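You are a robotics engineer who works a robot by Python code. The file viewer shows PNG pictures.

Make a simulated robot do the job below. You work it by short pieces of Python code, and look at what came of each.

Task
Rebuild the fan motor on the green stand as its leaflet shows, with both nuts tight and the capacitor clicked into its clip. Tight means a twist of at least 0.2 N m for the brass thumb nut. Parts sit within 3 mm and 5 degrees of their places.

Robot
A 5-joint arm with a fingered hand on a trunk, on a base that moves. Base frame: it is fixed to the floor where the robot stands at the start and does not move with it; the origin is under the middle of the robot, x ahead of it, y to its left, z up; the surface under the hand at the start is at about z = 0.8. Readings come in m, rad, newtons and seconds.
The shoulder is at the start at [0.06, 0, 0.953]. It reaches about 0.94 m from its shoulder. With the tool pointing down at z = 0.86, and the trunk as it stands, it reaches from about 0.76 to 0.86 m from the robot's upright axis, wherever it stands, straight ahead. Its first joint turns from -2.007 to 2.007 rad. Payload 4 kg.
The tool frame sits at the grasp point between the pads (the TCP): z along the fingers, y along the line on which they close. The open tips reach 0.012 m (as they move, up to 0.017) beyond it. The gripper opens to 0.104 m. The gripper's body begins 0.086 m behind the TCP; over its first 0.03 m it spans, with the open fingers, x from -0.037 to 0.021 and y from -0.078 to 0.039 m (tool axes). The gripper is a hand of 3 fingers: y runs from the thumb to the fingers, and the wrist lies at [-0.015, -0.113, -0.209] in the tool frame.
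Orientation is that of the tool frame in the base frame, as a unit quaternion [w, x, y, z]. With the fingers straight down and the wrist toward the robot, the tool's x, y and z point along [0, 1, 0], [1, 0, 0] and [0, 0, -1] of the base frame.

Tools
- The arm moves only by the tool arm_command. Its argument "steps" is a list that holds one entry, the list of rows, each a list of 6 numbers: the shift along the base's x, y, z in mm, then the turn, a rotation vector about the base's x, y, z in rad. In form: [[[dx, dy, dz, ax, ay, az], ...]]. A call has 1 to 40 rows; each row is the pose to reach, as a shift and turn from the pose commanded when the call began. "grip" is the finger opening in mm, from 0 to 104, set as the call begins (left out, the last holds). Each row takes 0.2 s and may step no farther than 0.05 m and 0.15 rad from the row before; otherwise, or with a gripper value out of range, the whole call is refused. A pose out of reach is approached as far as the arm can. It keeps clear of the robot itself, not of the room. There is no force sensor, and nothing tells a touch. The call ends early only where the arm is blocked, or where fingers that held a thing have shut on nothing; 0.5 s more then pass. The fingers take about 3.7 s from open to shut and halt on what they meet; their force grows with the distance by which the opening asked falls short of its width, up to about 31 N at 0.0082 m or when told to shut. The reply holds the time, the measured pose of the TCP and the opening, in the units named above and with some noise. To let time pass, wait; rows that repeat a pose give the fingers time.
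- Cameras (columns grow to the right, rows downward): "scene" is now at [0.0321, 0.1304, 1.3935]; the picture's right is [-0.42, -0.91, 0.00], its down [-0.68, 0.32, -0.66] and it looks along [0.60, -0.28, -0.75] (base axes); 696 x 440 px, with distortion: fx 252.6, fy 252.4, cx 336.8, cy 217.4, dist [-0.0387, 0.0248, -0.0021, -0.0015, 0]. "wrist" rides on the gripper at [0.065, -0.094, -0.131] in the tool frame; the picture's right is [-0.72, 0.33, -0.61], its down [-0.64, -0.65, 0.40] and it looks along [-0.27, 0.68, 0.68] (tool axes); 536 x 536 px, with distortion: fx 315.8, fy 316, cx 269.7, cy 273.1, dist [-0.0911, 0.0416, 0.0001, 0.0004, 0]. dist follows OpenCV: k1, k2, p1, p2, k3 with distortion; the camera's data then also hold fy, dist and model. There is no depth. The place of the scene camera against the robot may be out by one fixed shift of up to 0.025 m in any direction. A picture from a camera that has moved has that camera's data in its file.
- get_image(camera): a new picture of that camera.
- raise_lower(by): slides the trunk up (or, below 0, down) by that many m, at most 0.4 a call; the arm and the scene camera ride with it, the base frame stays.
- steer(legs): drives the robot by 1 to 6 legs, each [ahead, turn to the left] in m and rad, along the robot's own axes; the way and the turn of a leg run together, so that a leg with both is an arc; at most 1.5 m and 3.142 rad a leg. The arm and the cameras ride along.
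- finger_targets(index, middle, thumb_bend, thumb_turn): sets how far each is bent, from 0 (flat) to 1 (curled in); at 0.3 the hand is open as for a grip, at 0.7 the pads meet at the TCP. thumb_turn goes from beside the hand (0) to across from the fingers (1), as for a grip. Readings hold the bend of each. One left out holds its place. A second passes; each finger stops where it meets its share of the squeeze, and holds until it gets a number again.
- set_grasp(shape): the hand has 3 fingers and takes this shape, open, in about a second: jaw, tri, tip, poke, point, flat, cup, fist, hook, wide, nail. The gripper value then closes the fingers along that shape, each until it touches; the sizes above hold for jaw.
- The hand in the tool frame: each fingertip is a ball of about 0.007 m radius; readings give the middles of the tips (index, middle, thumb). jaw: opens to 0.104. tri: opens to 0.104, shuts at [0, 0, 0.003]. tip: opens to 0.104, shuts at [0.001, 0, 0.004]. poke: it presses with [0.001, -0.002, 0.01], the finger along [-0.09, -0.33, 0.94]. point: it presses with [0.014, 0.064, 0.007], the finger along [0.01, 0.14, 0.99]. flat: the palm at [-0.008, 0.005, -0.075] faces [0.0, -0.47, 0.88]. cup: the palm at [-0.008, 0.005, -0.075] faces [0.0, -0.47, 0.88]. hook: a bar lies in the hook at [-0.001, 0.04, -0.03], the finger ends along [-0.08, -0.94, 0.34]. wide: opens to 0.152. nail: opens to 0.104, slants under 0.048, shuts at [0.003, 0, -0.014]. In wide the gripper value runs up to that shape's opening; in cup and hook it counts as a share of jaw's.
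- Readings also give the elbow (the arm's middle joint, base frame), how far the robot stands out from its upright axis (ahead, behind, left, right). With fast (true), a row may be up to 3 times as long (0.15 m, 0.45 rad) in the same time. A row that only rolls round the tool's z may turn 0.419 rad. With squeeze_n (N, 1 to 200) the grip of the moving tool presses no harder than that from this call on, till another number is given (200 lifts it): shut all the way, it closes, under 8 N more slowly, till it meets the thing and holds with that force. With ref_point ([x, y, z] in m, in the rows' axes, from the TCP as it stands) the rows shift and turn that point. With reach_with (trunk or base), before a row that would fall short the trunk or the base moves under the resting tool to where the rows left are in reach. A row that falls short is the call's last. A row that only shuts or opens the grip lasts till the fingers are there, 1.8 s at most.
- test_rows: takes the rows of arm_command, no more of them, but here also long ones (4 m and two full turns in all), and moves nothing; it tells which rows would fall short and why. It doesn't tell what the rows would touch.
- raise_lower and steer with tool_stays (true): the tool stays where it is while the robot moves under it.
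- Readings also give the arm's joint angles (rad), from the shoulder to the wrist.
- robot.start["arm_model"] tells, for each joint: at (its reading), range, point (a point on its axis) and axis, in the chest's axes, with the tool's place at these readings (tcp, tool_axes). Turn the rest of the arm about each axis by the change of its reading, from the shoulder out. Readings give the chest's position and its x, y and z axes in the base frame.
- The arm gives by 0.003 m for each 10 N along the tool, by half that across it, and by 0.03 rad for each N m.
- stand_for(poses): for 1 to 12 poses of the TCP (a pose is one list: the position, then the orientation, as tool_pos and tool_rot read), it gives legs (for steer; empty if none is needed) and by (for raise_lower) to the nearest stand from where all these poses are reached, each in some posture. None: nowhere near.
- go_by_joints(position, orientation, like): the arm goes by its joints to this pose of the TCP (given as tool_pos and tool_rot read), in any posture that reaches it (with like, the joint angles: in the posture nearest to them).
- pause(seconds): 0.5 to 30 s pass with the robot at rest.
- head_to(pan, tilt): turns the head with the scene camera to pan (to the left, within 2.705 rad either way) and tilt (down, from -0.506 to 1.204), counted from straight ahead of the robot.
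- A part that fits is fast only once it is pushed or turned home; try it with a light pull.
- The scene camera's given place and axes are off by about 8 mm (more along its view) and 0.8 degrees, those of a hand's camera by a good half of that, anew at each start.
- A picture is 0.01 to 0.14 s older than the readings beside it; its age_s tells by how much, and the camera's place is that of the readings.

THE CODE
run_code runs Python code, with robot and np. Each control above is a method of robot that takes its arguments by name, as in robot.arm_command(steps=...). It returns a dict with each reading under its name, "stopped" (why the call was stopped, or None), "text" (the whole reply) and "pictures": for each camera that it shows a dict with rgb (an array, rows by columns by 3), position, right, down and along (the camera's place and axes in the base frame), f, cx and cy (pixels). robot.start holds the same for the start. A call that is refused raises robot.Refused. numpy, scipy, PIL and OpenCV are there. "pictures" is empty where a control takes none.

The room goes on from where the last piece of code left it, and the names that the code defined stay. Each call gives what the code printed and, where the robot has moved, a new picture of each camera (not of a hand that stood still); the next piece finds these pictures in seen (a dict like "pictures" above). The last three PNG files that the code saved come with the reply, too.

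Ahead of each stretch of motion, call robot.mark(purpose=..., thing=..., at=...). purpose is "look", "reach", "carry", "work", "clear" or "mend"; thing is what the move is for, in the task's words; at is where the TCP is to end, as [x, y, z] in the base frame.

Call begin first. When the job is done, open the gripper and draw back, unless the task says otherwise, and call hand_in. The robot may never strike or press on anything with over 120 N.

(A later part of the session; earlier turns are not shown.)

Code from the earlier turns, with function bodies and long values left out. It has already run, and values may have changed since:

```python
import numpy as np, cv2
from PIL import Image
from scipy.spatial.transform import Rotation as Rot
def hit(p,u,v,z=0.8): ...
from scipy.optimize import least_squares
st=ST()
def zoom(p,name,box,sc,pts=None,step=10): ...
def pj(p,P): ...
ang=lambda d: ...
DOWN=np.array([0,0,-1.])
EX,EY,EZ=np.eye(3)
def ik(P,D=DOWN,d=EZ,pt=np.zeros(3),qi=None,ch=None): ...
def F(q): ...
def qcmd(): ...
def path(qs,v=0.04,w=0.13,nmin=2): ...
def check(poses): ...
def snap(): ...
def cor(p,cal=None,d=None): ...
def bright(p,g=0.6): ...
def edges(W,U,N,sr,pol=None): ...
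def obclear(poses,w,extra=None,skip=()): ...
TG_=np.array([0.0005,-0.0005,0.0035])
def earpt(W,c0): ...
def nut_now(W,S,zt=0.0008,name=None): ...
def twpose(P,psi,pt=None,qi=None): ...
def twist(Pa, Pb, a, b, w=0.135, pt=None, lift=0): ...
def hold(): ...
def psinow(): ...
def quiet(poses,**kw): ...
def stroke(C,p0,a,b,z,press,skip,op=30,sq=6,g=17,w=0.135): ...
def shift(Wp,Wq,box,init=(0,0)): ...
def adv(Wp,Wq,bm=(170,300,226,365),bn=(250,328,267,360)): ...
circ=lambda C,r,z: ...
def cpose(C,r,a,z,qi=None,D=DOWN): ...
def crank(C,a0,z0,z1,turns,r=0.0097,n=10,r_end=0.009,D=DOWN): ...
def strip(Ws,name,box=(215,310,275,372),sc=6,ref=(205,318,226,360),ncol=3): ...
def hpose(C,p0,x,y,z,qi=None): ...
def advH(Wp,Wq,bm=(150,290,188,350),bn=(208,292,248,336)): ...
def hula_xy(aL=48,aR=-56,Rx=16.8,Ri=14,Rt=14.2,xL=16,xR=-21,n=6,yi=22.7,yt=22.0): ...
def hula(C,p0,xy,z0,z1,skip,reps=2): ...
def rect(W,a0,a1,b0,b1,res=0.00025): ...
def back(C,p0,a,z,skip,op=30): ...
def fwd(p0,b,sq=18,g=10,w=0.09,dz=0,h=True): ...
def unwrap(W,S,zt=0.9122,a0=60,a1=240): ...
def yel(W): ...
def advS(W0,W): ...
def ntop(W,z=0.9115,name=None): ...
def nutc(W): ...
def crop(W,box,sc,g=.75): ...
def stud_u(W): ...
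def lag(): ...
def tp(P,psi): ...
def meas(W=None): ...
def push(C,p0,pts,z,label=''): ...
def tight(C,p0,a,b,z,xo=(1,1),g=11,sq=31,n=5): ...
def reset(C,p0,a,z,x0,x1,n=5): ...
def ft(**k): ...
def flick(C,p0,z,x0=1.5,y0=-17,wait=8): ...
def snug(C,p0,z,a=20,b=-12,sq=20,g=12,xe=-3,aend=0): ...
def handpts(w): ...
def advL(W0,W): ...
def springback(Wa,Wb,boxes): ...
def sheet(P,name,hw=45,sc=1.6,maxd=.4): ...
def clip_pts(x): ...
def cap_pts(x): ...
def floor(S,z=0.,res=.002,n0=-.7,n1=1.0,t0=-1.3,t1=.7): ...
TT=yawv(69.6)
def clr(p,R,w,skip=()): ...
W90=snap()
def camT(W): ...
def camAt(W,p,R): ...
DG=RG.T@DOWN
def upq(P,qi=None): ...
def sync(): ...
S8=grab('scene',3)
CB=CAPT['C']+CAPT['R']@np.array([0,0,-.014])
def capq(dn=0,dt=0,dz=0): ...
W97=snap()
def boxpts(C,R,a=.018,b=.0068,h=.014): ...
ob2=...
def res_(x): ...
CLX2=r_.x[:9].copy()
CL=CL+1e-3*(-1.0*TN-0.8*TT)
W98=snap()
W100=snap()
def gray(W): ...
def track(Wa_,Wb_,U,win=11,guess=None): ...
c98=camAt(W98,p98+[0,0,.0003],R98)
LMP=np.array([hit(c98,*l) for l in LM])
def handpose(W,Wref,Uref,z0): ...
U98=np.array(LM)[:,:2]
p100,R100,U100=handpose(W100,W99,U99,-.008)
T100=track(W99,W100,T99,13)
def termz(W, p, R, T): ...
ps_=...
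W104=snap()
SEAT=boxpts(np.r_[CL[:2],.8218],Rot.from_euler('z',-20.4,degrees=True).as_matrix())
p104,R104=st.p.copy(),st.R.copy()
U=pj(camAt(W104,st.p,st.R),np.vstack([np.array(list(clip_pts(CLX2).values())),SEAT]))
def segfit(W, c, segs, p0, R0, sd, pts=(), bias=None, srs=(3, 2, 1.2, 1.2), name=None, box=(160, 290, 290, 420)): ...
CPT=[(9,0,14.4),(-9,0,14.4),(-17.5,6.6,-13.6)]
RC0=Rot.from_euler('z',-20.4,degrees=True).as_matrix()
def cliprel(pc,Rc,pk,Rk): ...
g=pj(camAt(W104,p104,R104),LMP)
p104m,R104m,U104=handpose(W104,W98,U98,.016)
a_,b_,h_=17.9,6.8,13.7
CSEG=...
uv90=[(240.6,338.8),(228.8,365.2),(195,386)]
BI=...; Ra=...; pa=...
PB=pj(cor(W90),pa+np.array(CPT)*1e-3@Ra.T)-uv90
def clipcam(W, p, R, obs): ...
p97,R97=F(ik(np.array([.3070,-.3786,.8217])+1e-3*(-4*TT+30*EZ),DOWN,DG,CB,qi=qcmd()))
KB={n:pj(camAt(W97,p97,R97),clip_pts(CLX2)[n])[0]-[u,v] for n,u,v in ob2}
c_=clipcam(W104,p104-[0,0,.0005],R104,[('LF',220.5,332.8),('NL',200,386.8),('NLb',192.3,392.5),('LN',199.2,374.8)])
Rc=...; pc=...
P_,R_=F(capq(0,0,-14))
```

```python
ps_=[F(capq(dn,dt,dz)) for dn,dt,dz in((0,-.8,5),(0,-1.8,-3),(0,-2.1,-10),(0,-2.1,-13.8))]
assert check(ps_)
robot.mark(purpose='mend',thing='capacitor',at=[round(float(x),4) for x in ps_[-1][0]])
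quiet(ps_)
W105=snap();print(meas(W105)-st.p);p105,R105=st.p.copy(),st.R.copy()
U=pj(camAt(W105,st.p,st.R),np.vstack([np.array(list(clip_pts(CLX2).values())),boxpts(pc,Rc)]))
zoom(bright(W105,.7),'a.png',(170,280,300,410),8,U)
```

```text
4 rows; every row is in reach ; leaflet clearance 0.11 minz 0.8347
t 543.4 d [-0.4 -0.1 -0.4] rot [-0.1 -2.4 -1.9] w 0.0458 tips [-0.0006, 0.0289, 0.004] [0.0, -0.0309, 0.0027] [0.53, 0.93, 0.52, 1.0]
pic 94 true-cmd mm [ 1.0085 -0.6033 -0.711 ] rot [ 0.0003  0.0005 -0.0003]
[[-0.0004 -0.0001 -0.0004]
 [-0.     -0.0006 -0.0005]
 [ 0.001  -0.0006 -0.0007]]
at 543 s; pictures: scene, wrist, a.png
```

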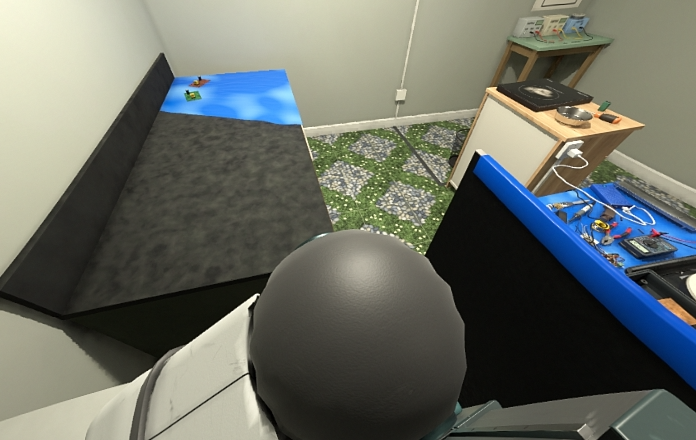

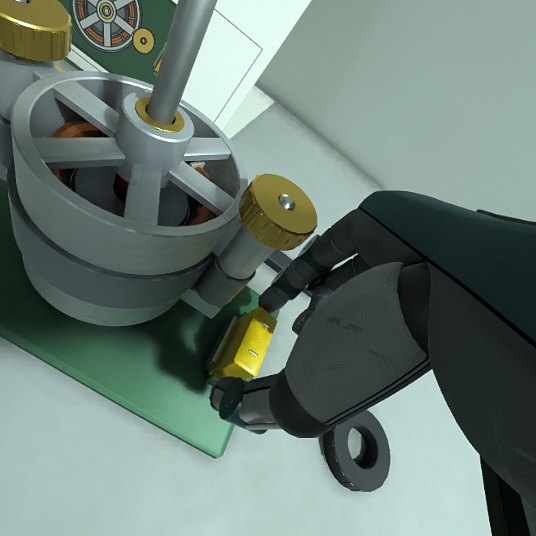

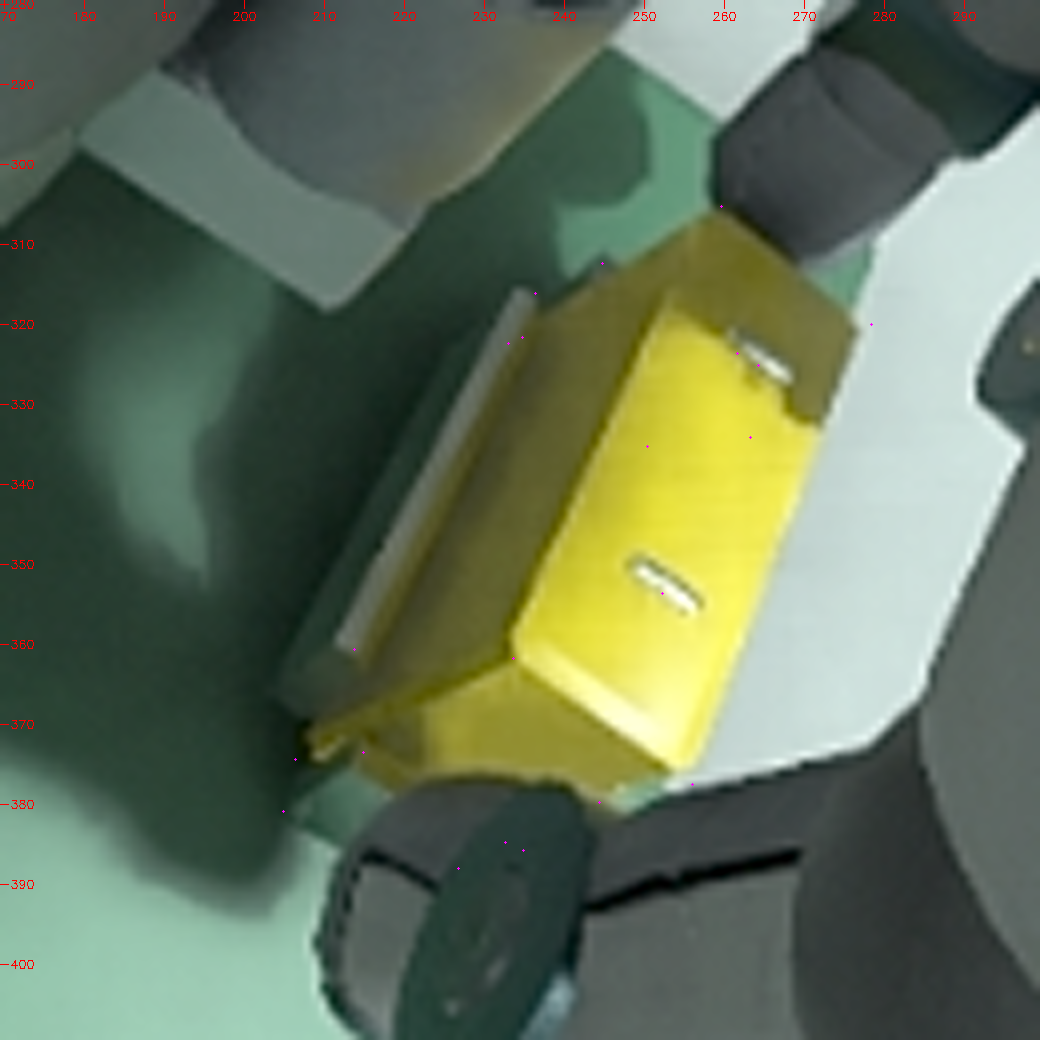

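```python
p1=F(capq(0,-3.0,-13.8))
quiet([p1]*4,grip=22,squeeze_n=11)
assert st.r['width']>.028
ps_=[F(capq(dn,dt,dz)) for dn,dt,dz in((0,-2.3,-14.8),(0,-1.4,-16),(0,-.6,-17.3),(0,-.3,-18.3))]
assert check(ps_)
quiet(ps_)
W106=snap();print(meas(W106)-st.p);p106,R106=st.p.copy(),st.R.copy()
p106m,R106m,U106=handpose(W106,W100,U100,-.0085);T106=track(W100,W106,T100,13);print(T106,termz(W106,p106m,R106m,T106))
U=pj(camAt(W106,p106m,R106m),np.vstack([np.array(list(clip_pts(CLX2).values())),SEAT]))
zoom(bright(W106,.7),'a.png',(170,280,300,410),8,U)
```

```text
t 544.7 d [ 1.4 -1.2 -0.6] rot [-1.2 -0.7 -0.1] w 0.0324 tips [0.0006, 0.0222, 0.004] [-0.0001, -0.0244, 0.0036] [0.59, 0.97, 0.57, 1.0]
4 rows; every row is in reach ; leaflet clearance 0.107 minz 0.8302
t 545.7 d [1.5 0.1 2.3] rot [ 2.7 -2.9 -5.5] w 0.0305 tips [0.0001, 0.0216, 0.004] [-0.0001, -0.0244, 0.0036] [0.58, 1.0, 0.57, 1.0]
pic 95 true-cmd mm [ 1.2437 -1.951   1.8505] rot [ 0.0019 -0.0035 -0.0052]
[[ 0.0015  0.0001  0.0023]
 [ 0.0005 -0.0006  0.0031]
 [ 0.0012 -0.002   0.0019]]
hand mm [-0.65 -1.2  -9.14  3.92 -8.71  2.56] [-2.6  0.1  0.1 -0.3  0.6 -0.   0.2 -0.8 -4.   6.   0.   0.1  0.2  0.5]
[[268.1481 327.8793]
 [250.5335 354.097 ]] [(np.float64(0.838), array([-4.8, -6.1])), (np.float64(0.8355), array([-1.8, -2.6]))]
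at 546 s; pictures: scene, wrist, a.png
```

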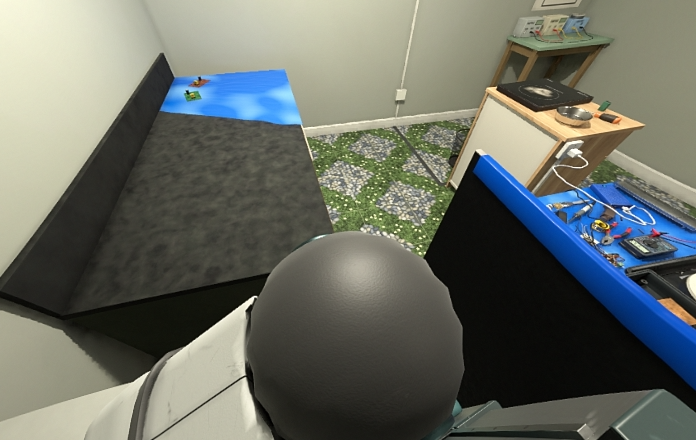

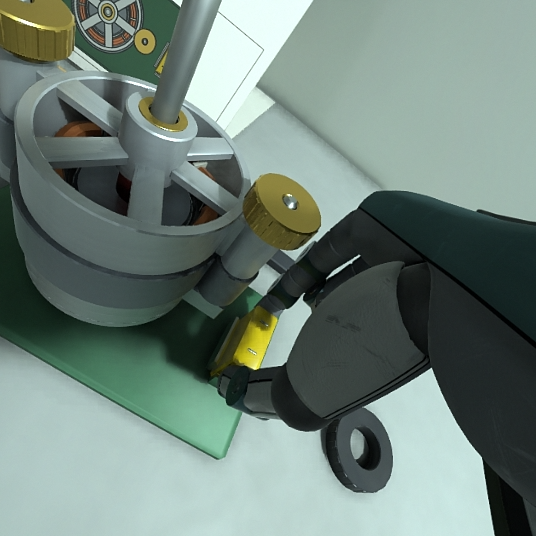

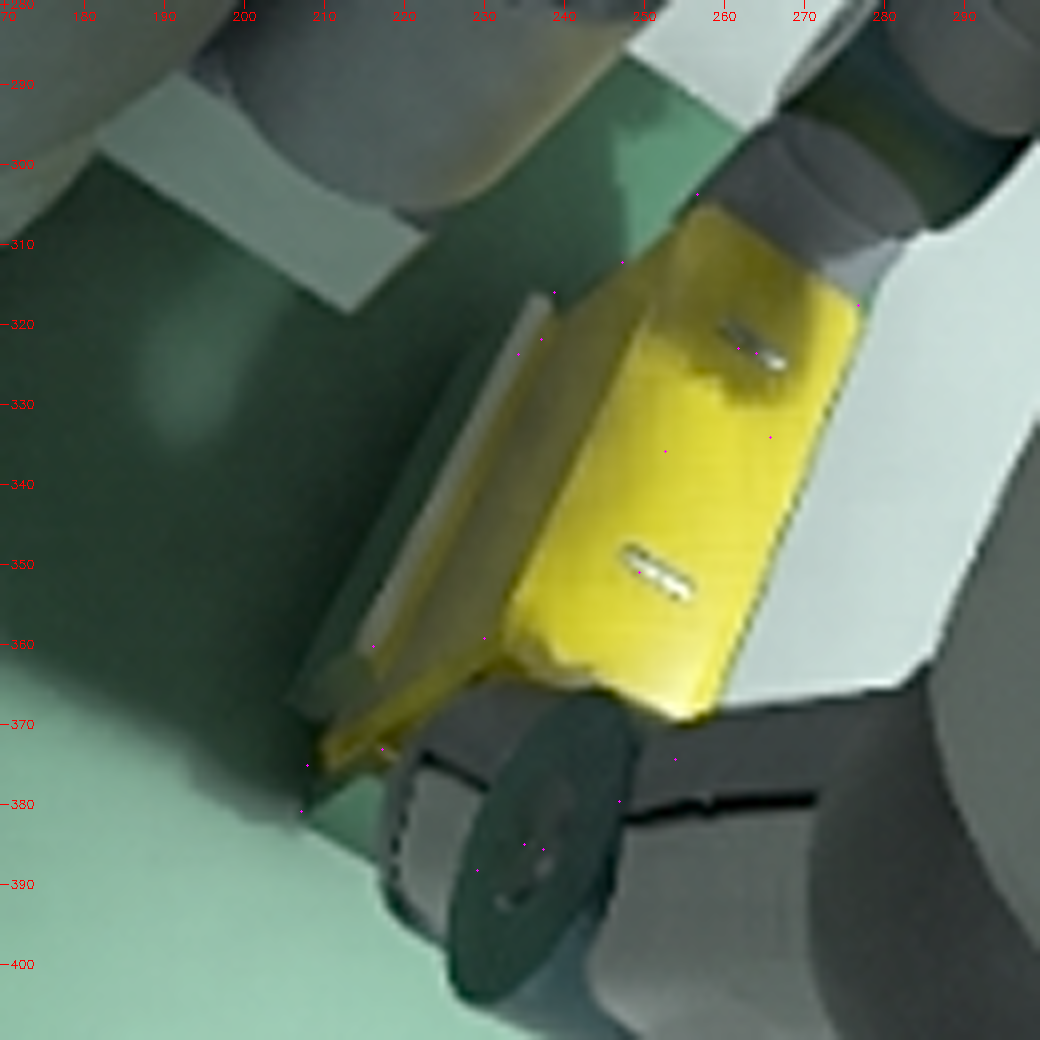

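```python
ps_=[F(capq(0,0,dz)) for dz in(-17,-15,-13.3,-12.8)]
assert check(ps_)
robot.mark(purpose='work',thing='capacitor',at=[round(float(x),4) for x in ps_[-1][0]])
quiet(ps_)
W107=snap();print(meas(W107)-st.p);p107,R107=st.p.copy(),st.R.copy()
for nm,bx in(('lug',(200,305,222,325)),('clipLF',(228,312,240,330)),('clipNL',(200,376,214,390)),('tN',(243,343,259,358)),('stud',(278,190,302,214)),('plate',(208,445,232,465))): print(nm,shift(W106,W107,bx))
zoom(bright(W107,.7),'a.png',(170,280,300,410),8)
```

```text
4 rows; every row is in reach ; leaflet clearance 0.107 minz 0.8315
t 546.7 d [ 1.  -1.3 -2.5] rot [ 1.4 -1.3 -4.8] w 0.0298 tips [0.0001, 0.0216, 0.004] [-0.0001, -0.0244, 0.0036] [0.58, 1.0, 0.58, 1.0]
pic 96 true-cmd mm [ 0.1114 -0.1738 -1.552 ] rot [ 0.0031 -0.0005 -0.0077]
[[ 0.001  -0.0013 -0.0025]
 [ 0.     -0.0007 -0.0008]
 [ 0.0001 -0.0002 -0.0016]]
lug [-0.3542  0.3907]
clipLF [-0.3549  0.1657]
clipNL [ 0.0039 -0.8268]
tN [-1.0628 -0.0509]
stud [-1.5822  2.4086]
plate [-0.5035 -1.0204]
at 547 s; pictures: scene, wrist, a.png
```

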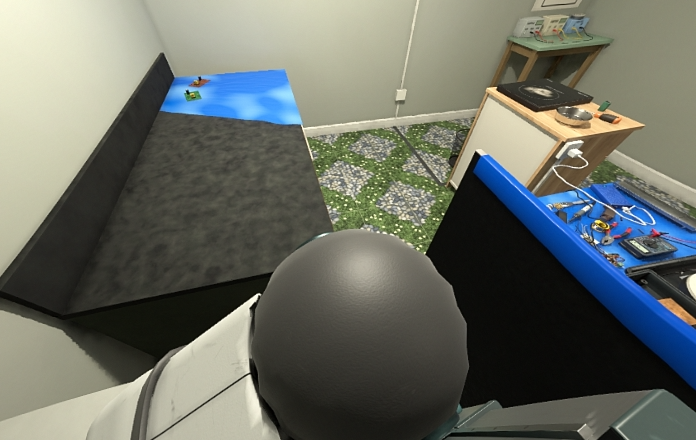

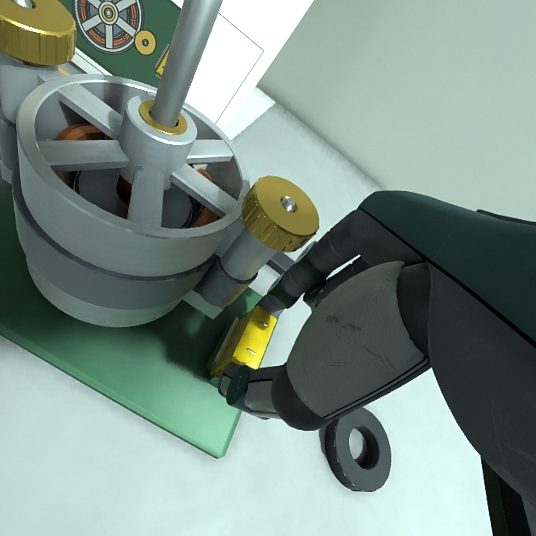

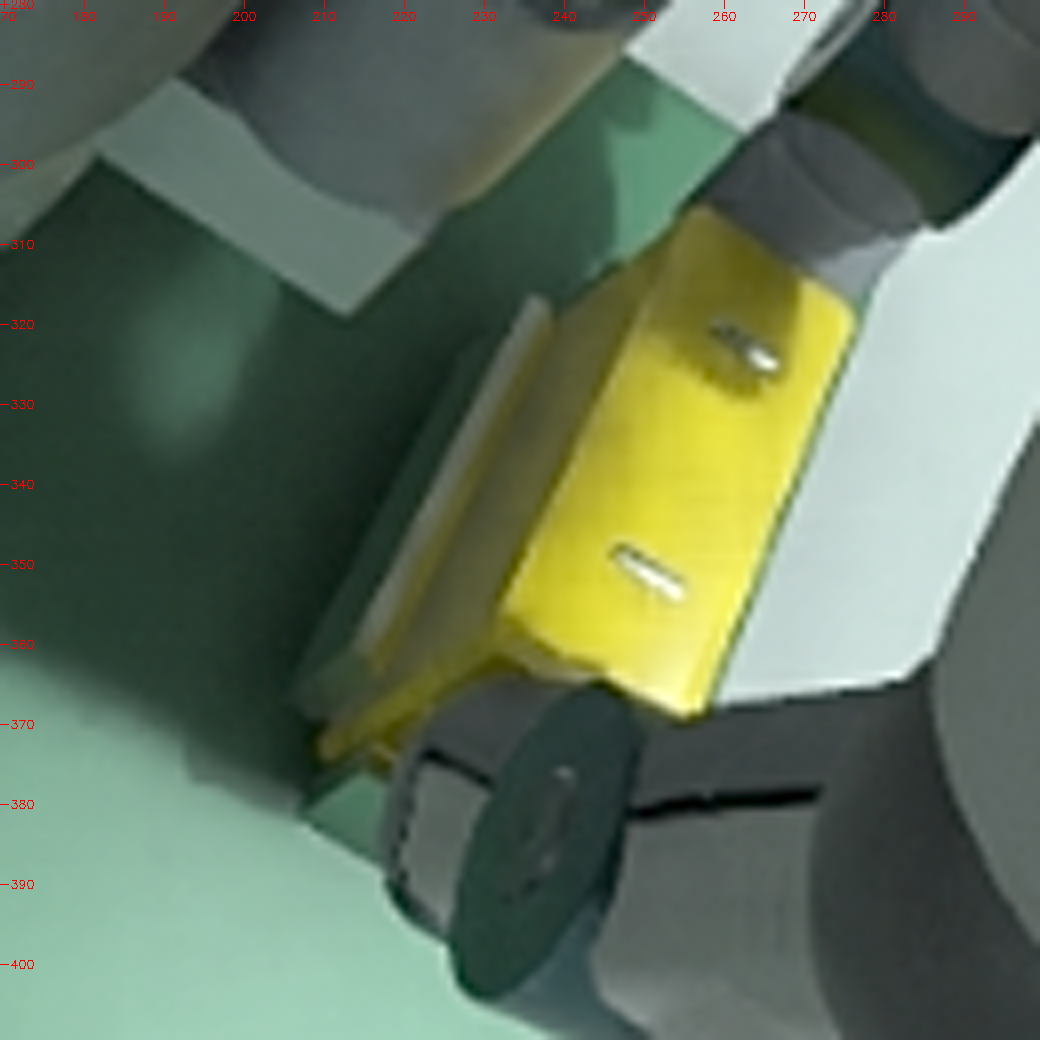

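```python
robot.mark(purpose='mend',thing='capacitor',at=[round(float(x),4) for x in F(capq(0,0,-4))[0]])
ps_=[F(capq(0,dt,dz)) for dt,dz in((-.5,-14.6),(-.5,-14.6),(-.5,-14.2),(-.5,-12),(-.4,-6),(-.3,1),(-.3,4))]
assert check(ps_)
quiet(ps_,grip=41,squeeze_n=8)
quiet([ps_[-1]],grip=0,squeeze_n=10)
W108=snap();print(meas(W108)-st.p);p108,R108=st.p.copy(),st.R.copy()
U=pj(camAt(W108,st.p,st.R),np.vstack([np.array(list(clip_pts(CLX2).values())),SEAT]))
zoom(bright(W108,.7),'a.png',(170,280,300,410),8,U)
for t in st.r['fingertips']: print(np.round(RC0.T@(st.p+st.R@np.array(t)-CL)*1e3,1))
```

```text
7 rows; every row is in reach ; leaflet clearance 0.108 minz 0.8339
t 548.3 d [-0.7 -1.1 -0.9] rot [ 2.6 -2.9 -4.3] w 0.0419 tips [0.0, 0.0277, 0.0038] [0.0008, -0.028, 0.0028] [0.53, 0.93, 0.53, 1.0]
t 550.4 d [-0.7 -1.1 -1.1] rot [ 1.4 -1.3 -4.2] w 0.0 tips [0.0009, 0.0053, 0.004] [0.0, -0.0075, 0.0032] [0.68, 0.93, 0.7, 1.0]
pic 97 true-cmd mm [ 0.4105 -0.8052  1.9063] rot [ 0.0023 -0.0005 -0.0072]
[[-0.0007 -0.0011 -0.0011]
 [ 0.0007 -0.0004  0.0011]
 [ 0.0004 -0.0008  0.0019]]
[ 6.   1.  27.2]
[ -3.4 -16.8  77. ]
[-6.8 -0.  27.8]
at 550 s; pictures: scene, wrist, a.png
```

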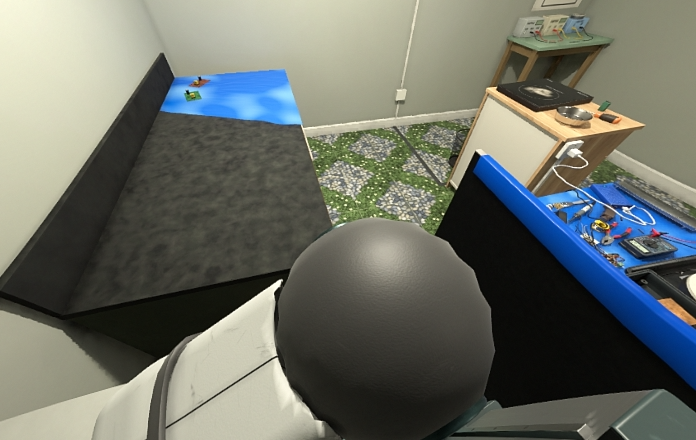

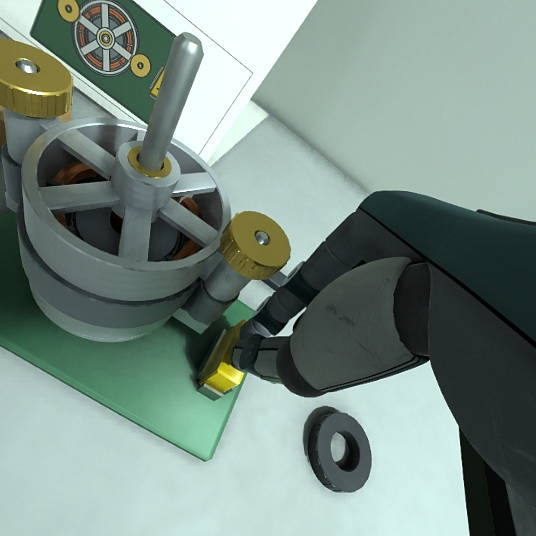

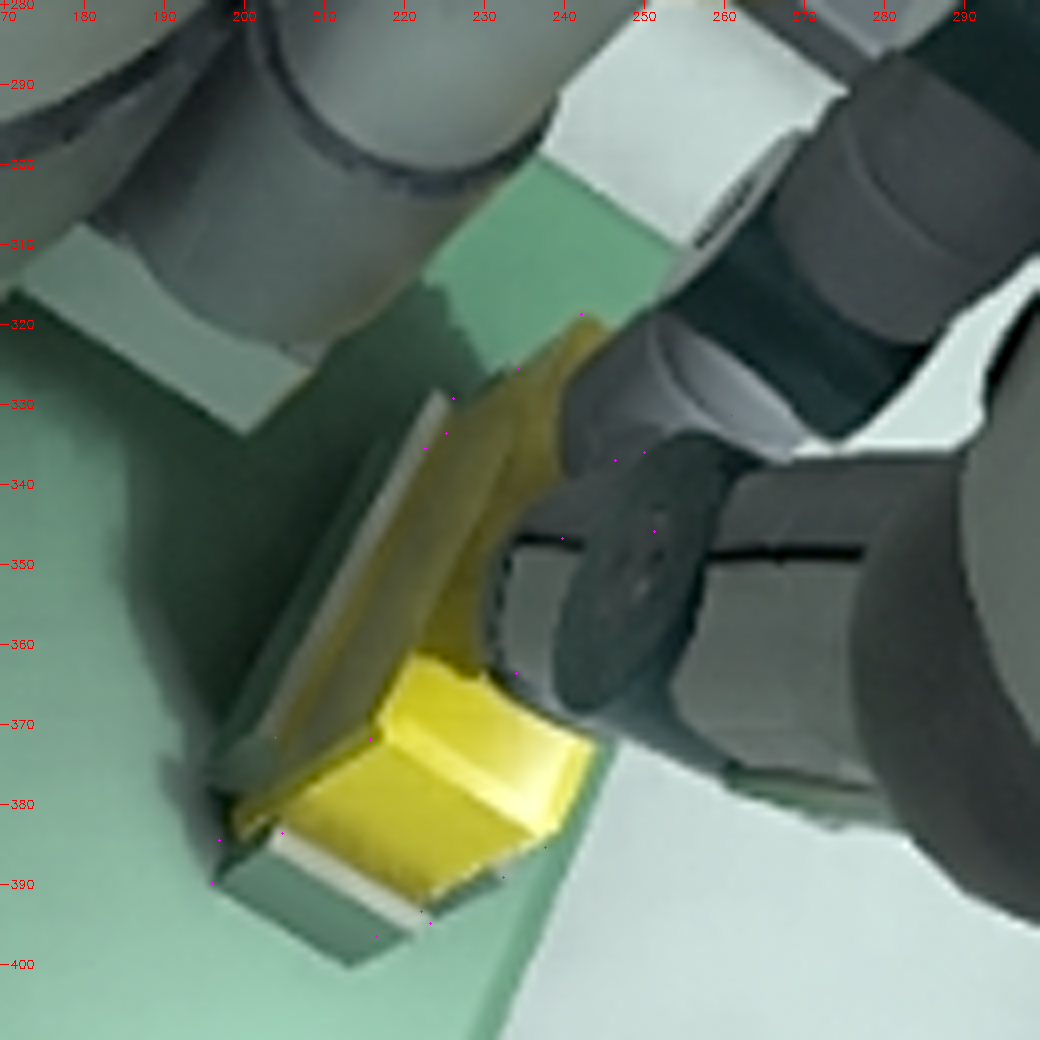

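```python
ps_=[F(capq(.5,dt,dz)) for dt,dz in((-.3,1.5),(-.3,-1.5),(-.2,-4),(-.1,-6.5),(0,-9),(.1,-10.5))]
assert check(ps_)
robot.mark(purpose='work',thing='capacitor',at=[round(float(x),4) for x in F(capq(0,0,-4))[0]])
quiet(ps_)
W109=snap();print(meas(W109)-st.p)
zoom(bright(W109,.7),'a.png',(170,280,300,410),8)
```

```text
6 rows; every row is in reach ; leaflet clearance 0.108 minz 0.838
t 552.1 d [-1.4 -0.2  9.8] rot [-0.1 -2.4 -6.2] w 0.0 tips [0.0026, 0.0025, 0.004] [0.0007, -0.0062, 0.0033] [0.7, 0.99, 0.7, 1.0]
pic 98 true-cmd mm [ 1.3211 -1.2705  9.6665] rot [ 0.0019 -0.0024 -0.0057]
[[-0.0014 -0.0002  0.0098]
 [ 0.0002 -0.001   0.0091]
 [ 0.0013 -0.0013  0.0097]]
at 553 s; pictures: scene, wrist, a.png
```

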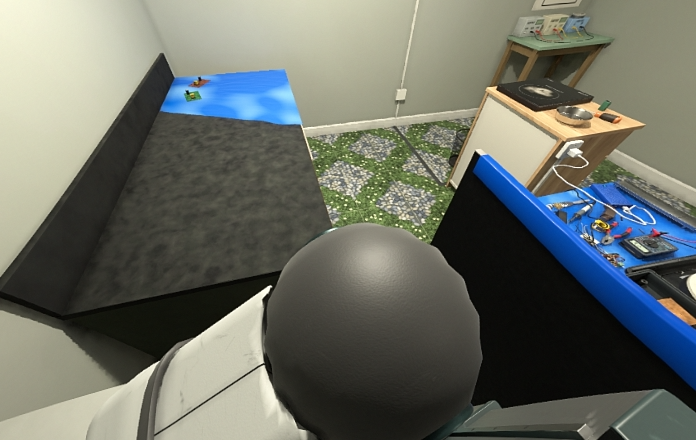

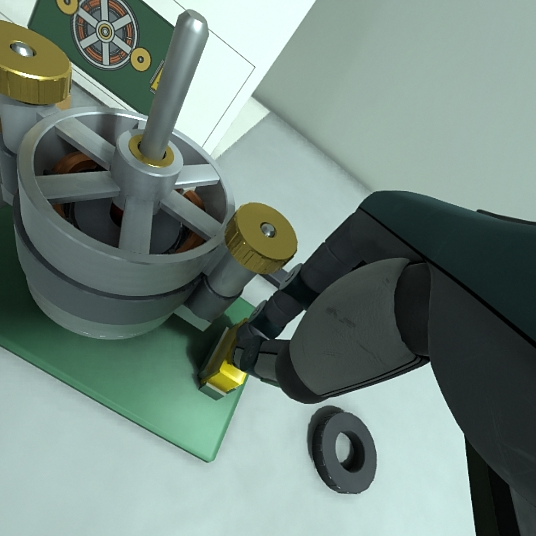

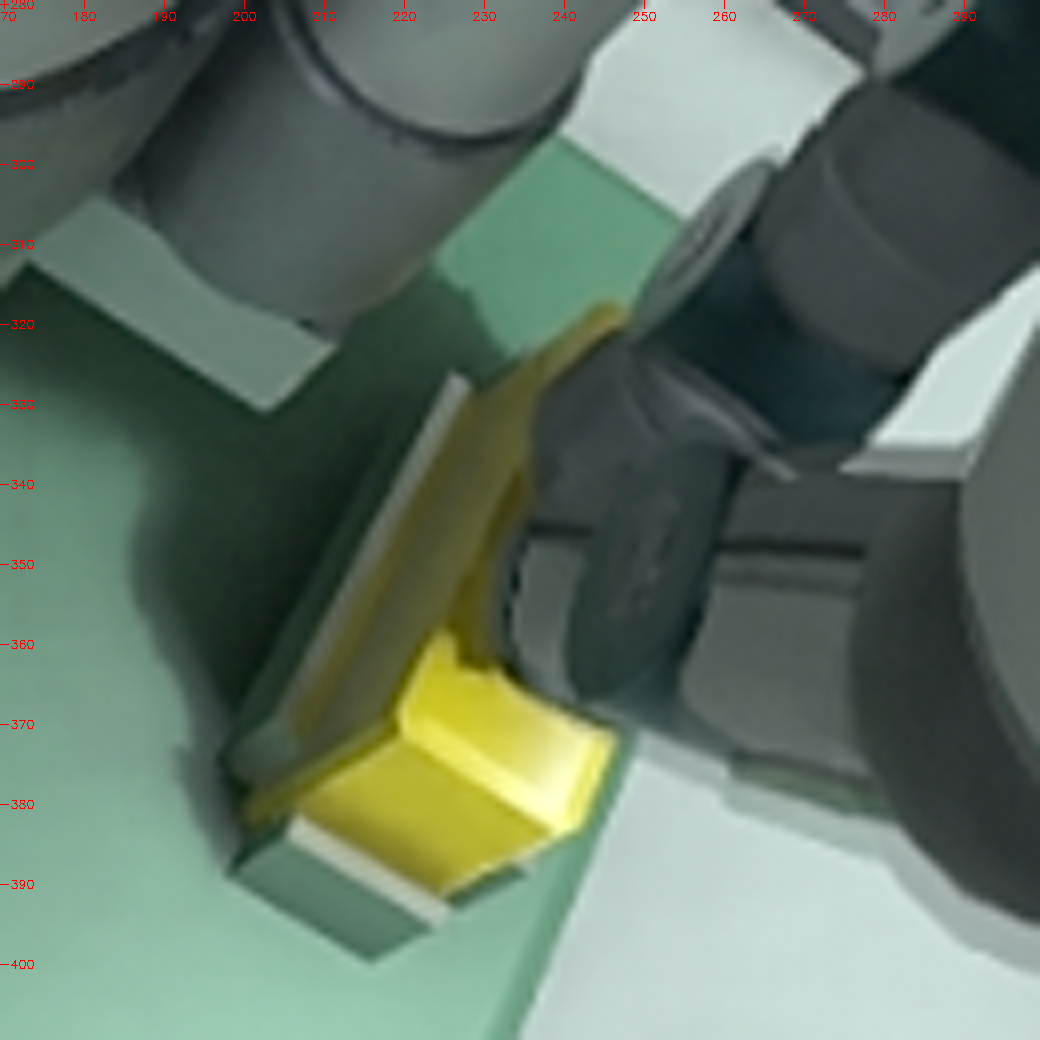

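```python
ps_=[F(capq(dn,dt,dz)) for dn,dt,dz in((.5,0,-7),(.5,-.2,-1),(0,-.5,5))]
assert check(ps_)
robot.mark(purpose='clear',thing='capacitor',at=[round(float(x),4) for x in F(capq(0,-8,32))[0]])
quiet(ps_)
ps_=[F(capq(dn,dt,dz)) for dn,dt,dz in((0,-1,10),(0,-3,20),(0,-6,28),(0,-8,32))]
obclear(ps_,20);obclear(ps_,60);assert check(ps_)
quiet(ps_,grip=60)
W110=snap();p110,R110=st.p.copy(),st.R.copy()
U=pj(camAt(W110,st.p,st.R),np.vstack([np.array(list(clip_pts(CLX2).values())),SEAT]))
zoom(bright(W110,.7),'a.png',(140,290,270,420),8,U)
```

```text
3 rows; every row is in reach ; leaflet clearance 0.11 minz 0.8415
t 553.8 d [-0.4  0.1 -0.6] rot [ 2.6 -3.1 -2.8] w 0.0 tips [0.004, 0.0011, 0.0032] [-0.0009, -0.0104, 0.0008] [0.7, 0.99, 0.65, 1.0]
obstacle clearance (0.0158, 'nR', 0)
obstacle clearance (0.0246, 'nR', 0)
4 rows; every row is in reach ; leaflet clearance 0.117 minz 0.8585
t 555.1 d [-0.6 -0.4  0.2] rot [-1.  -0.  -0.1] w 0.0619 tips [-0.0009, 0.0384, 0.0041] [-0.0012, -0.0392, 0.0019] [0.45, 0.93, 0.47, 1.0]
pic 99 true-cmd mm [-0.2452  0.5114  1.2193] rot [ 0.0008 -0.0006 -0.    ]
at 555 s; pictures: scene, wrist, a.png
```

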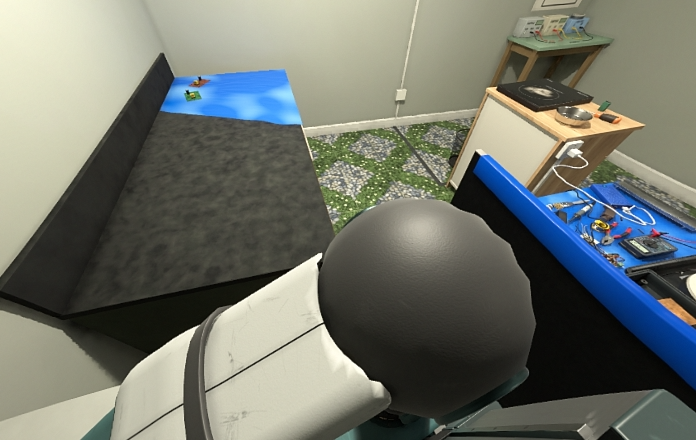

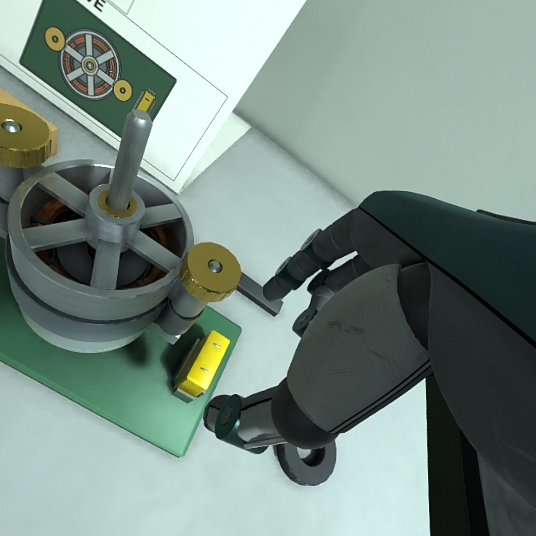

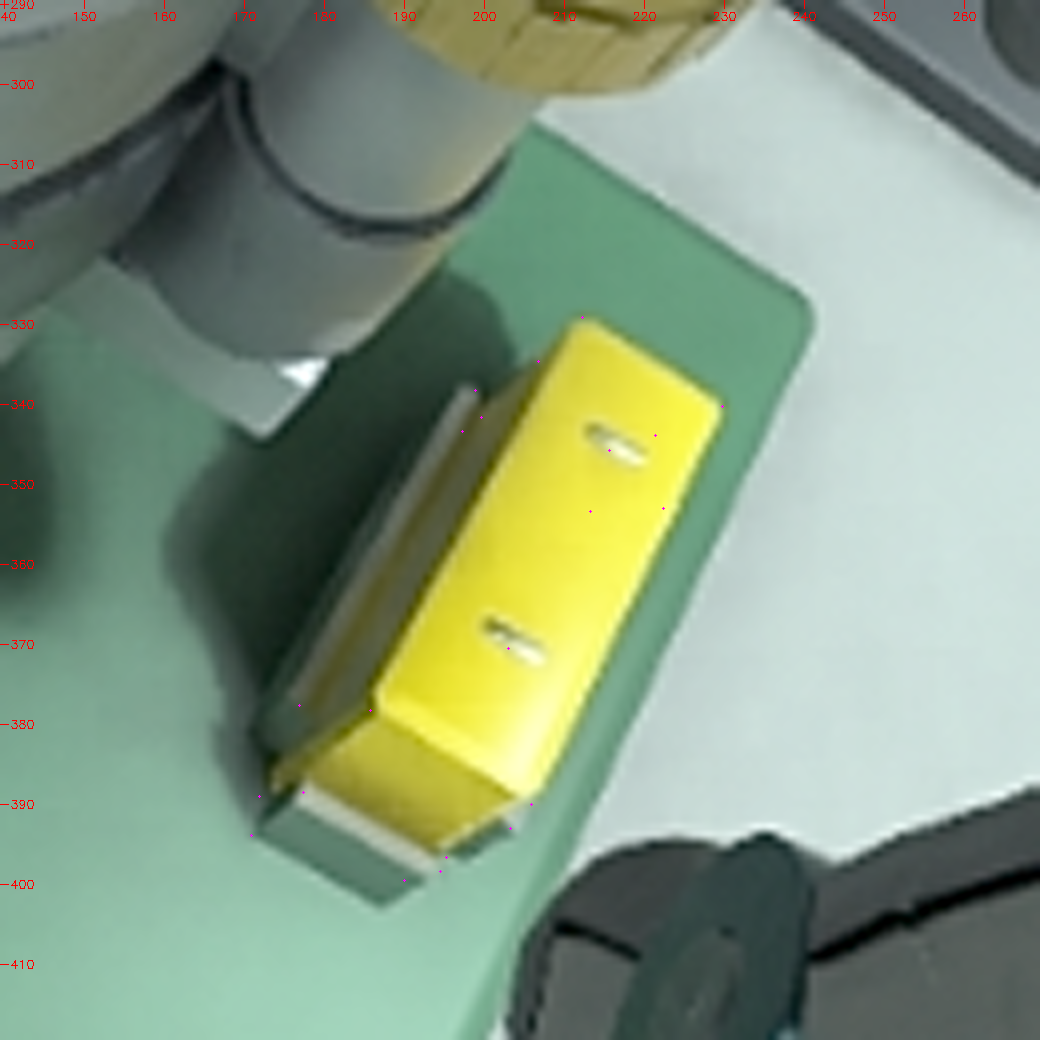

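```python
c_=clipcam(W110,p110,R110,[('LF',198.3,337.5),('NL',177.2,388),('NLb',171.3,393.5),('NR',194.3,398)])
pc,Rc,_=segfit(W110,c_,CSEG,CL+[0,0,.0005],RC0,[.003,.003,.001,.2,.05,.1],bias=BI,pts=[(P,np.array(uv)+e,.3) for P,uv,e in zip(CPT,[(216.3,345.1),(203.6,369.6),(173,388)],PB)])
print(cliprel(pc,Rc,CL,RC0))
def polar(W,c,C,r=.01225):
    th_=np.radians(np.arange(110,290,.25));zz=np.arange(.9115,.9005,-.0001);T,Z=np.meshgrid(th_,zz);P=np.stack([C[0]+r*np.cos(T),C[1]+r*np.sin(T),Z],-1);U=pj(c,P.reshape(-1,3)).reshape(*T.shape,2).astype('f');return cv2.remap(bright(W,.6)['rgb'],U[...,0],U[...,1],cv2.INTER_CUBIC)
c97=camAt(W97,p97,R97);c104=camAt(W104,p104,R104)
ims=[polar(W97,c97,hit(c97,225.3,271.2,.9108)),polar(W98,c98,hit(c98,277,224.6,.9108)),polar(W104,c104,hit(c104,253.8,248.3,.9108)),polar(W110,c_,hit(c_,215.3,266.2,.9108))]
Image.fromarray(cv2.resize(np.vstack(ims),None,fx=1.5,fy=1.5)).save('a.png')
Image.fromarray(np.hstack([crop(W97,(180,235,265,320),7),crop(W110,(170,230,255,315),7)])).save('b.png')
```

```text
hand shift [-0.3  -0.25 -0.05] [ 0.1  0.2 -0.1 -0.2 -0.  -0.2 -0.   0.2]
res [0.06, -0.22, 0.02, 0.36, 0.04] [28, 10, 35, 7, 20] [[0.1, -0.1], [-0.0, -0.0], [1.1, 0.3]]
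(array([-0.46, -0.44,  1.44]), array([-1. , -0.3, -0.4]))
at 555 s; pictures: a.png, b.png
```

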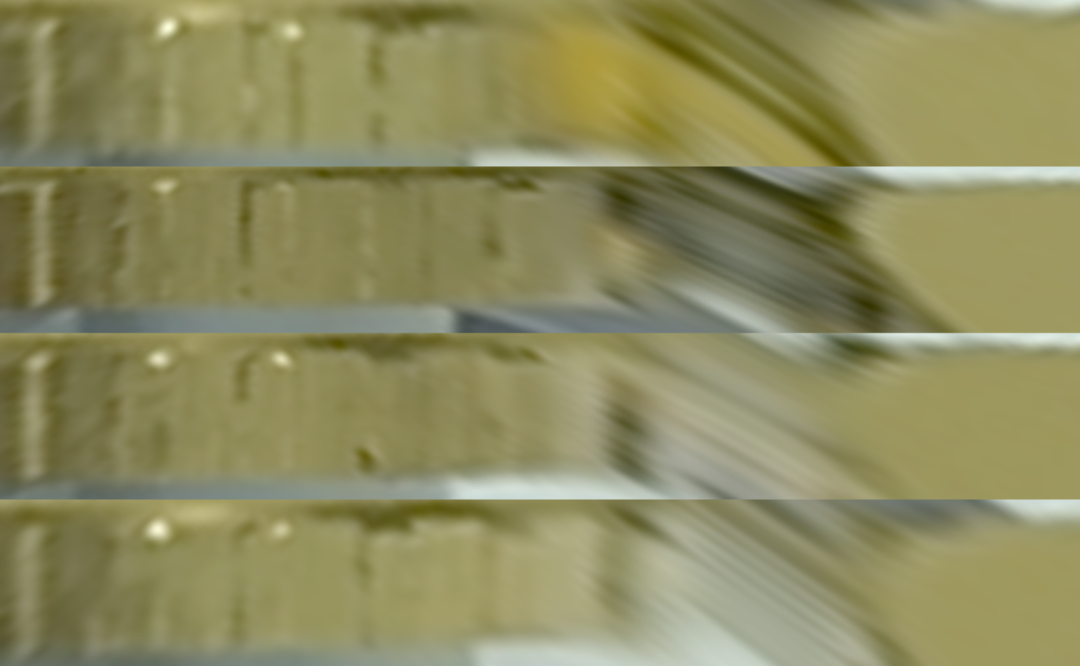

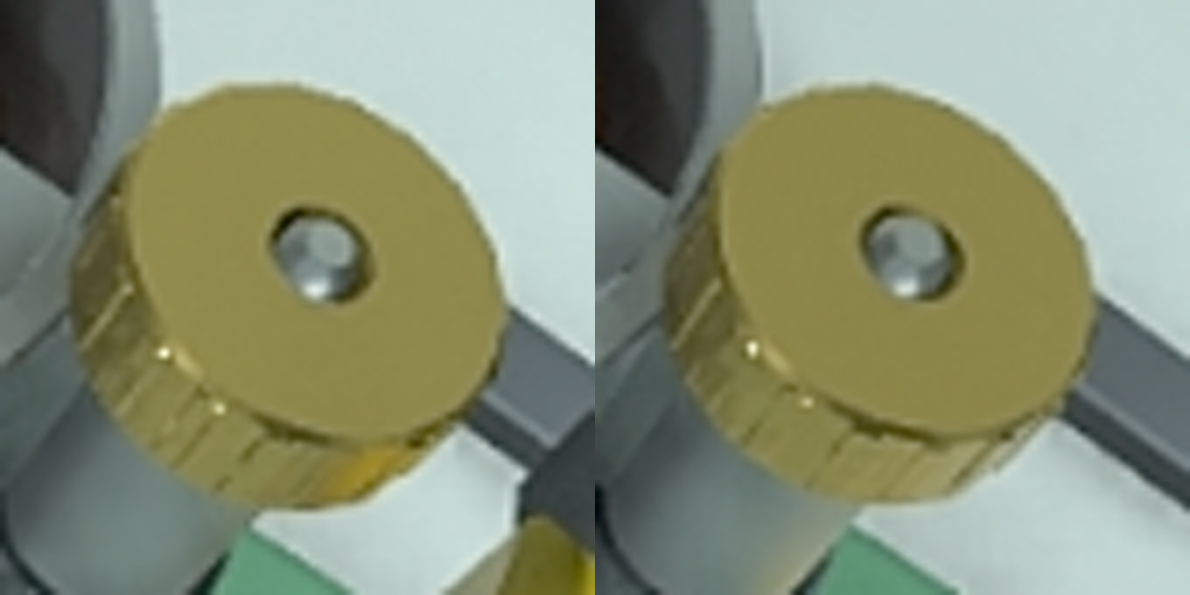

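```python
ps_=path([capq(-8,-14,85),capq(-45,-5,190)],v=.035)
obclear(ps_,62);obclear(ps_,104);assert check(ps_)
robot.mark(purpose='clear',thing='fan motor',at=[round(float(x),4) for x in ps_[-1][0]])
quiet(ps_,grip=100)
W111=snap()
zoom(bright(W111,.75),'a.png',(0,150,300,450),3.5,step=50)
zoom(bright(S8,.8),'b.png',(0,60,696,340),2,step=50)
print(st.r['text'])
```

```text
obstacle clearance (0.0325, 'nR', 0)
obstacle clearance (0.0325, 'nR', 0)
8 rows; every row is in reach ; leaflet clearance 0.133 minz 0.8859
t 557.1 d [-0.4 -0.4  0.5] rot [ 1.3 -2.1 -1.4] w 0.0934 tips [-0.0001, 0.0546, 0.0033] [0.0004, -0.0583, 0.0012] [0.32, 0.93, 0.35, 0.97]
pic 100 true-cmd mm [ 1.0025 -1.2382  1.3145] rot [-0.0007 -0.0021 -0.0001]
t: 557.1
tool_pos: [0.2621, -0.3688, 1.039]
tool_rot: [-0.041, 0.817, 0.571, 0.06]
width: 0.0934
shape: tip
bend: [0.32, 0.93, 0.35, 0.97]
fingertips: [[-0.0001, 0.0546, 0.0033], [-0.0094, -0.0034, -0.0471], [0.0004, -0.0583, 0.0012]]
joint angles: [-1.573, -0.22, 0.0, 2.033, 0.0, 0.667, 0.236]
elbow: [-0.2064, -0.3131, 1.2922]
joints allow a turn about the tool's z of: [0.0, 0.0]
trunk travel left (down, up): [-0.466, 0.524]
robot x, y, heading: [-0.1601, -0.2614, -1.732]
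stands out: [0.286, 0.286, 0.501, 0.326]
chest position: [-0.1617, -0.2617, 0.9524]
chest axes: [[-0.1639, -0.9865, 0.0], [0.9865, -0.1639, 0.0], [0.0, 0.0, 1.0]]
head pan, tilt: [-0.433, 0.852]
at 558 s; pictures: scene, wrist, a.png, b.png
```

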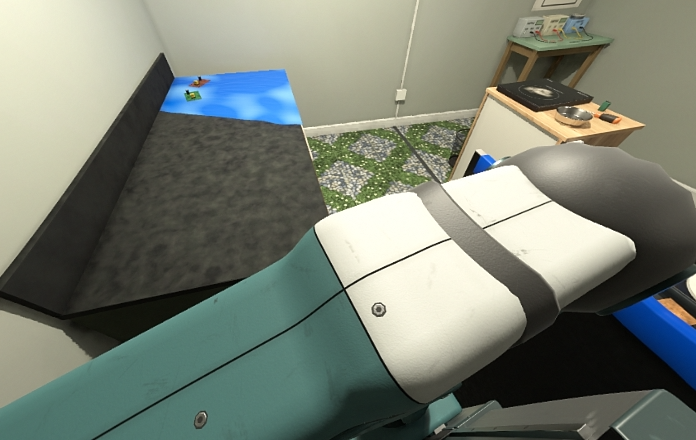

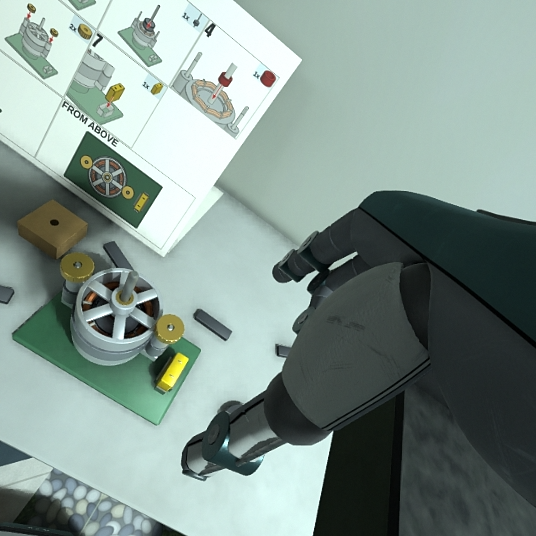

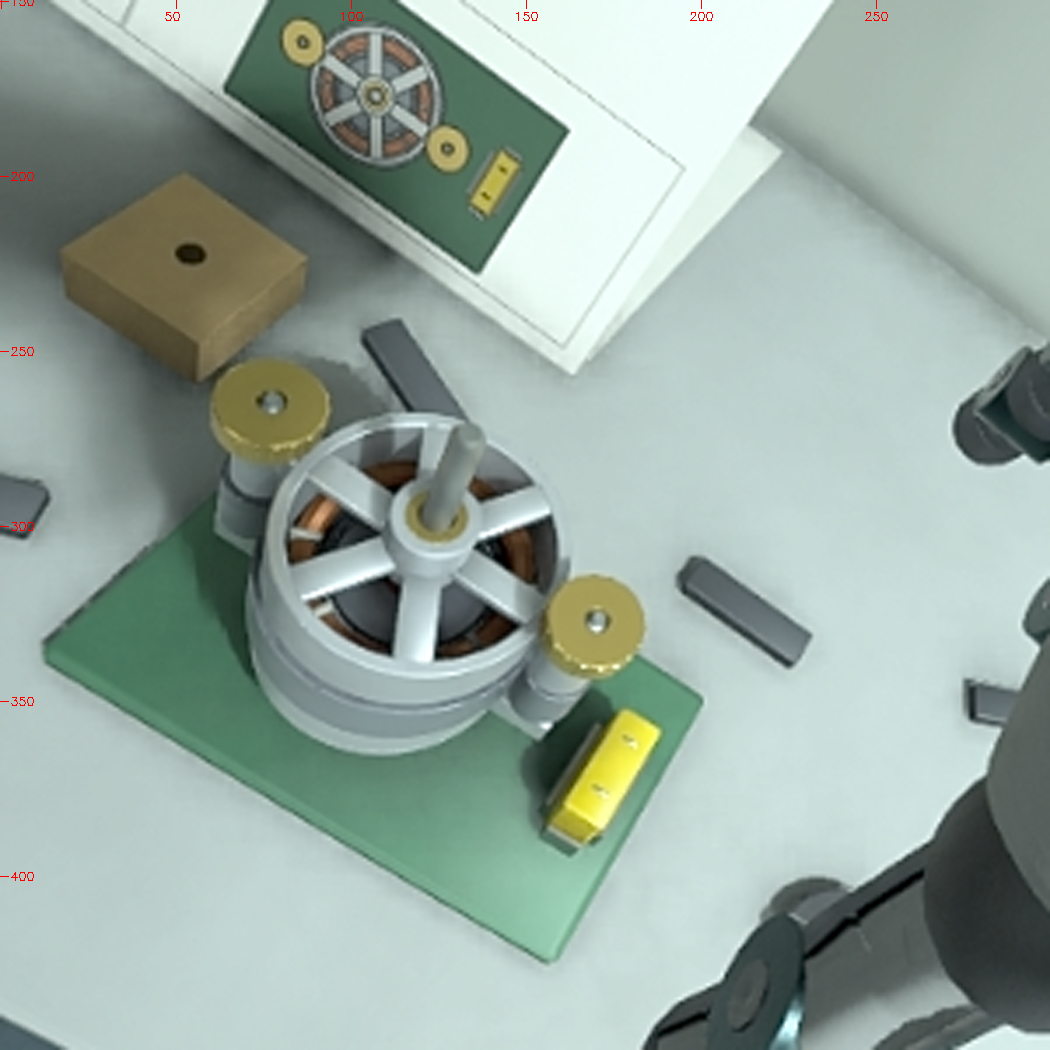

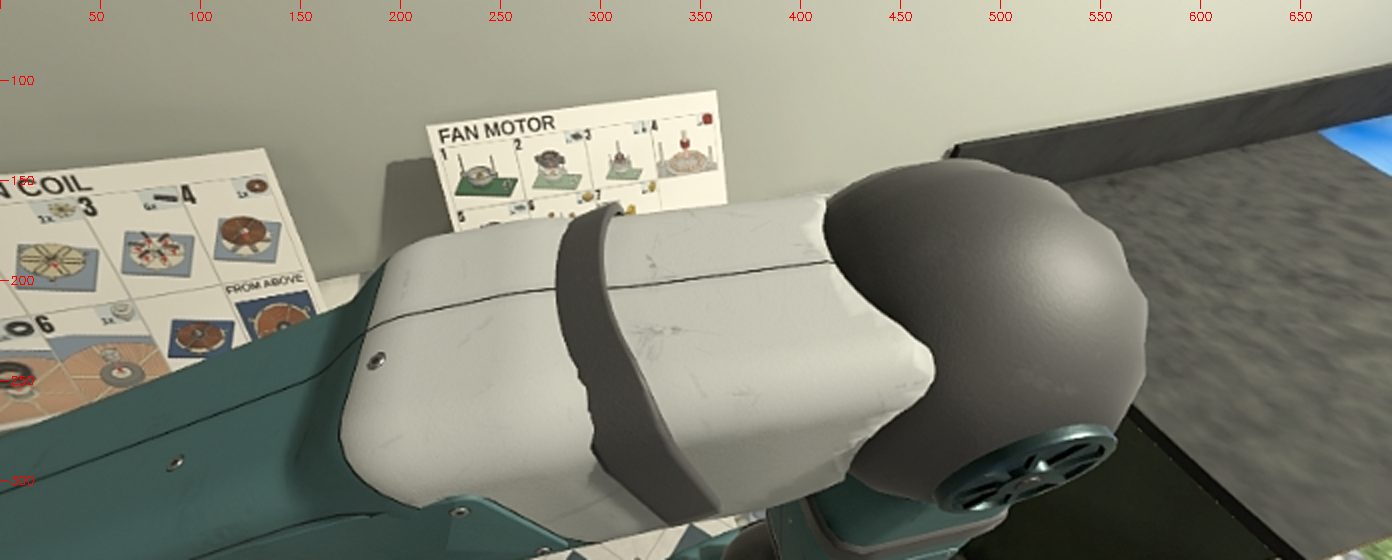

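Request:
hand_in()

```text
Handed in.
```

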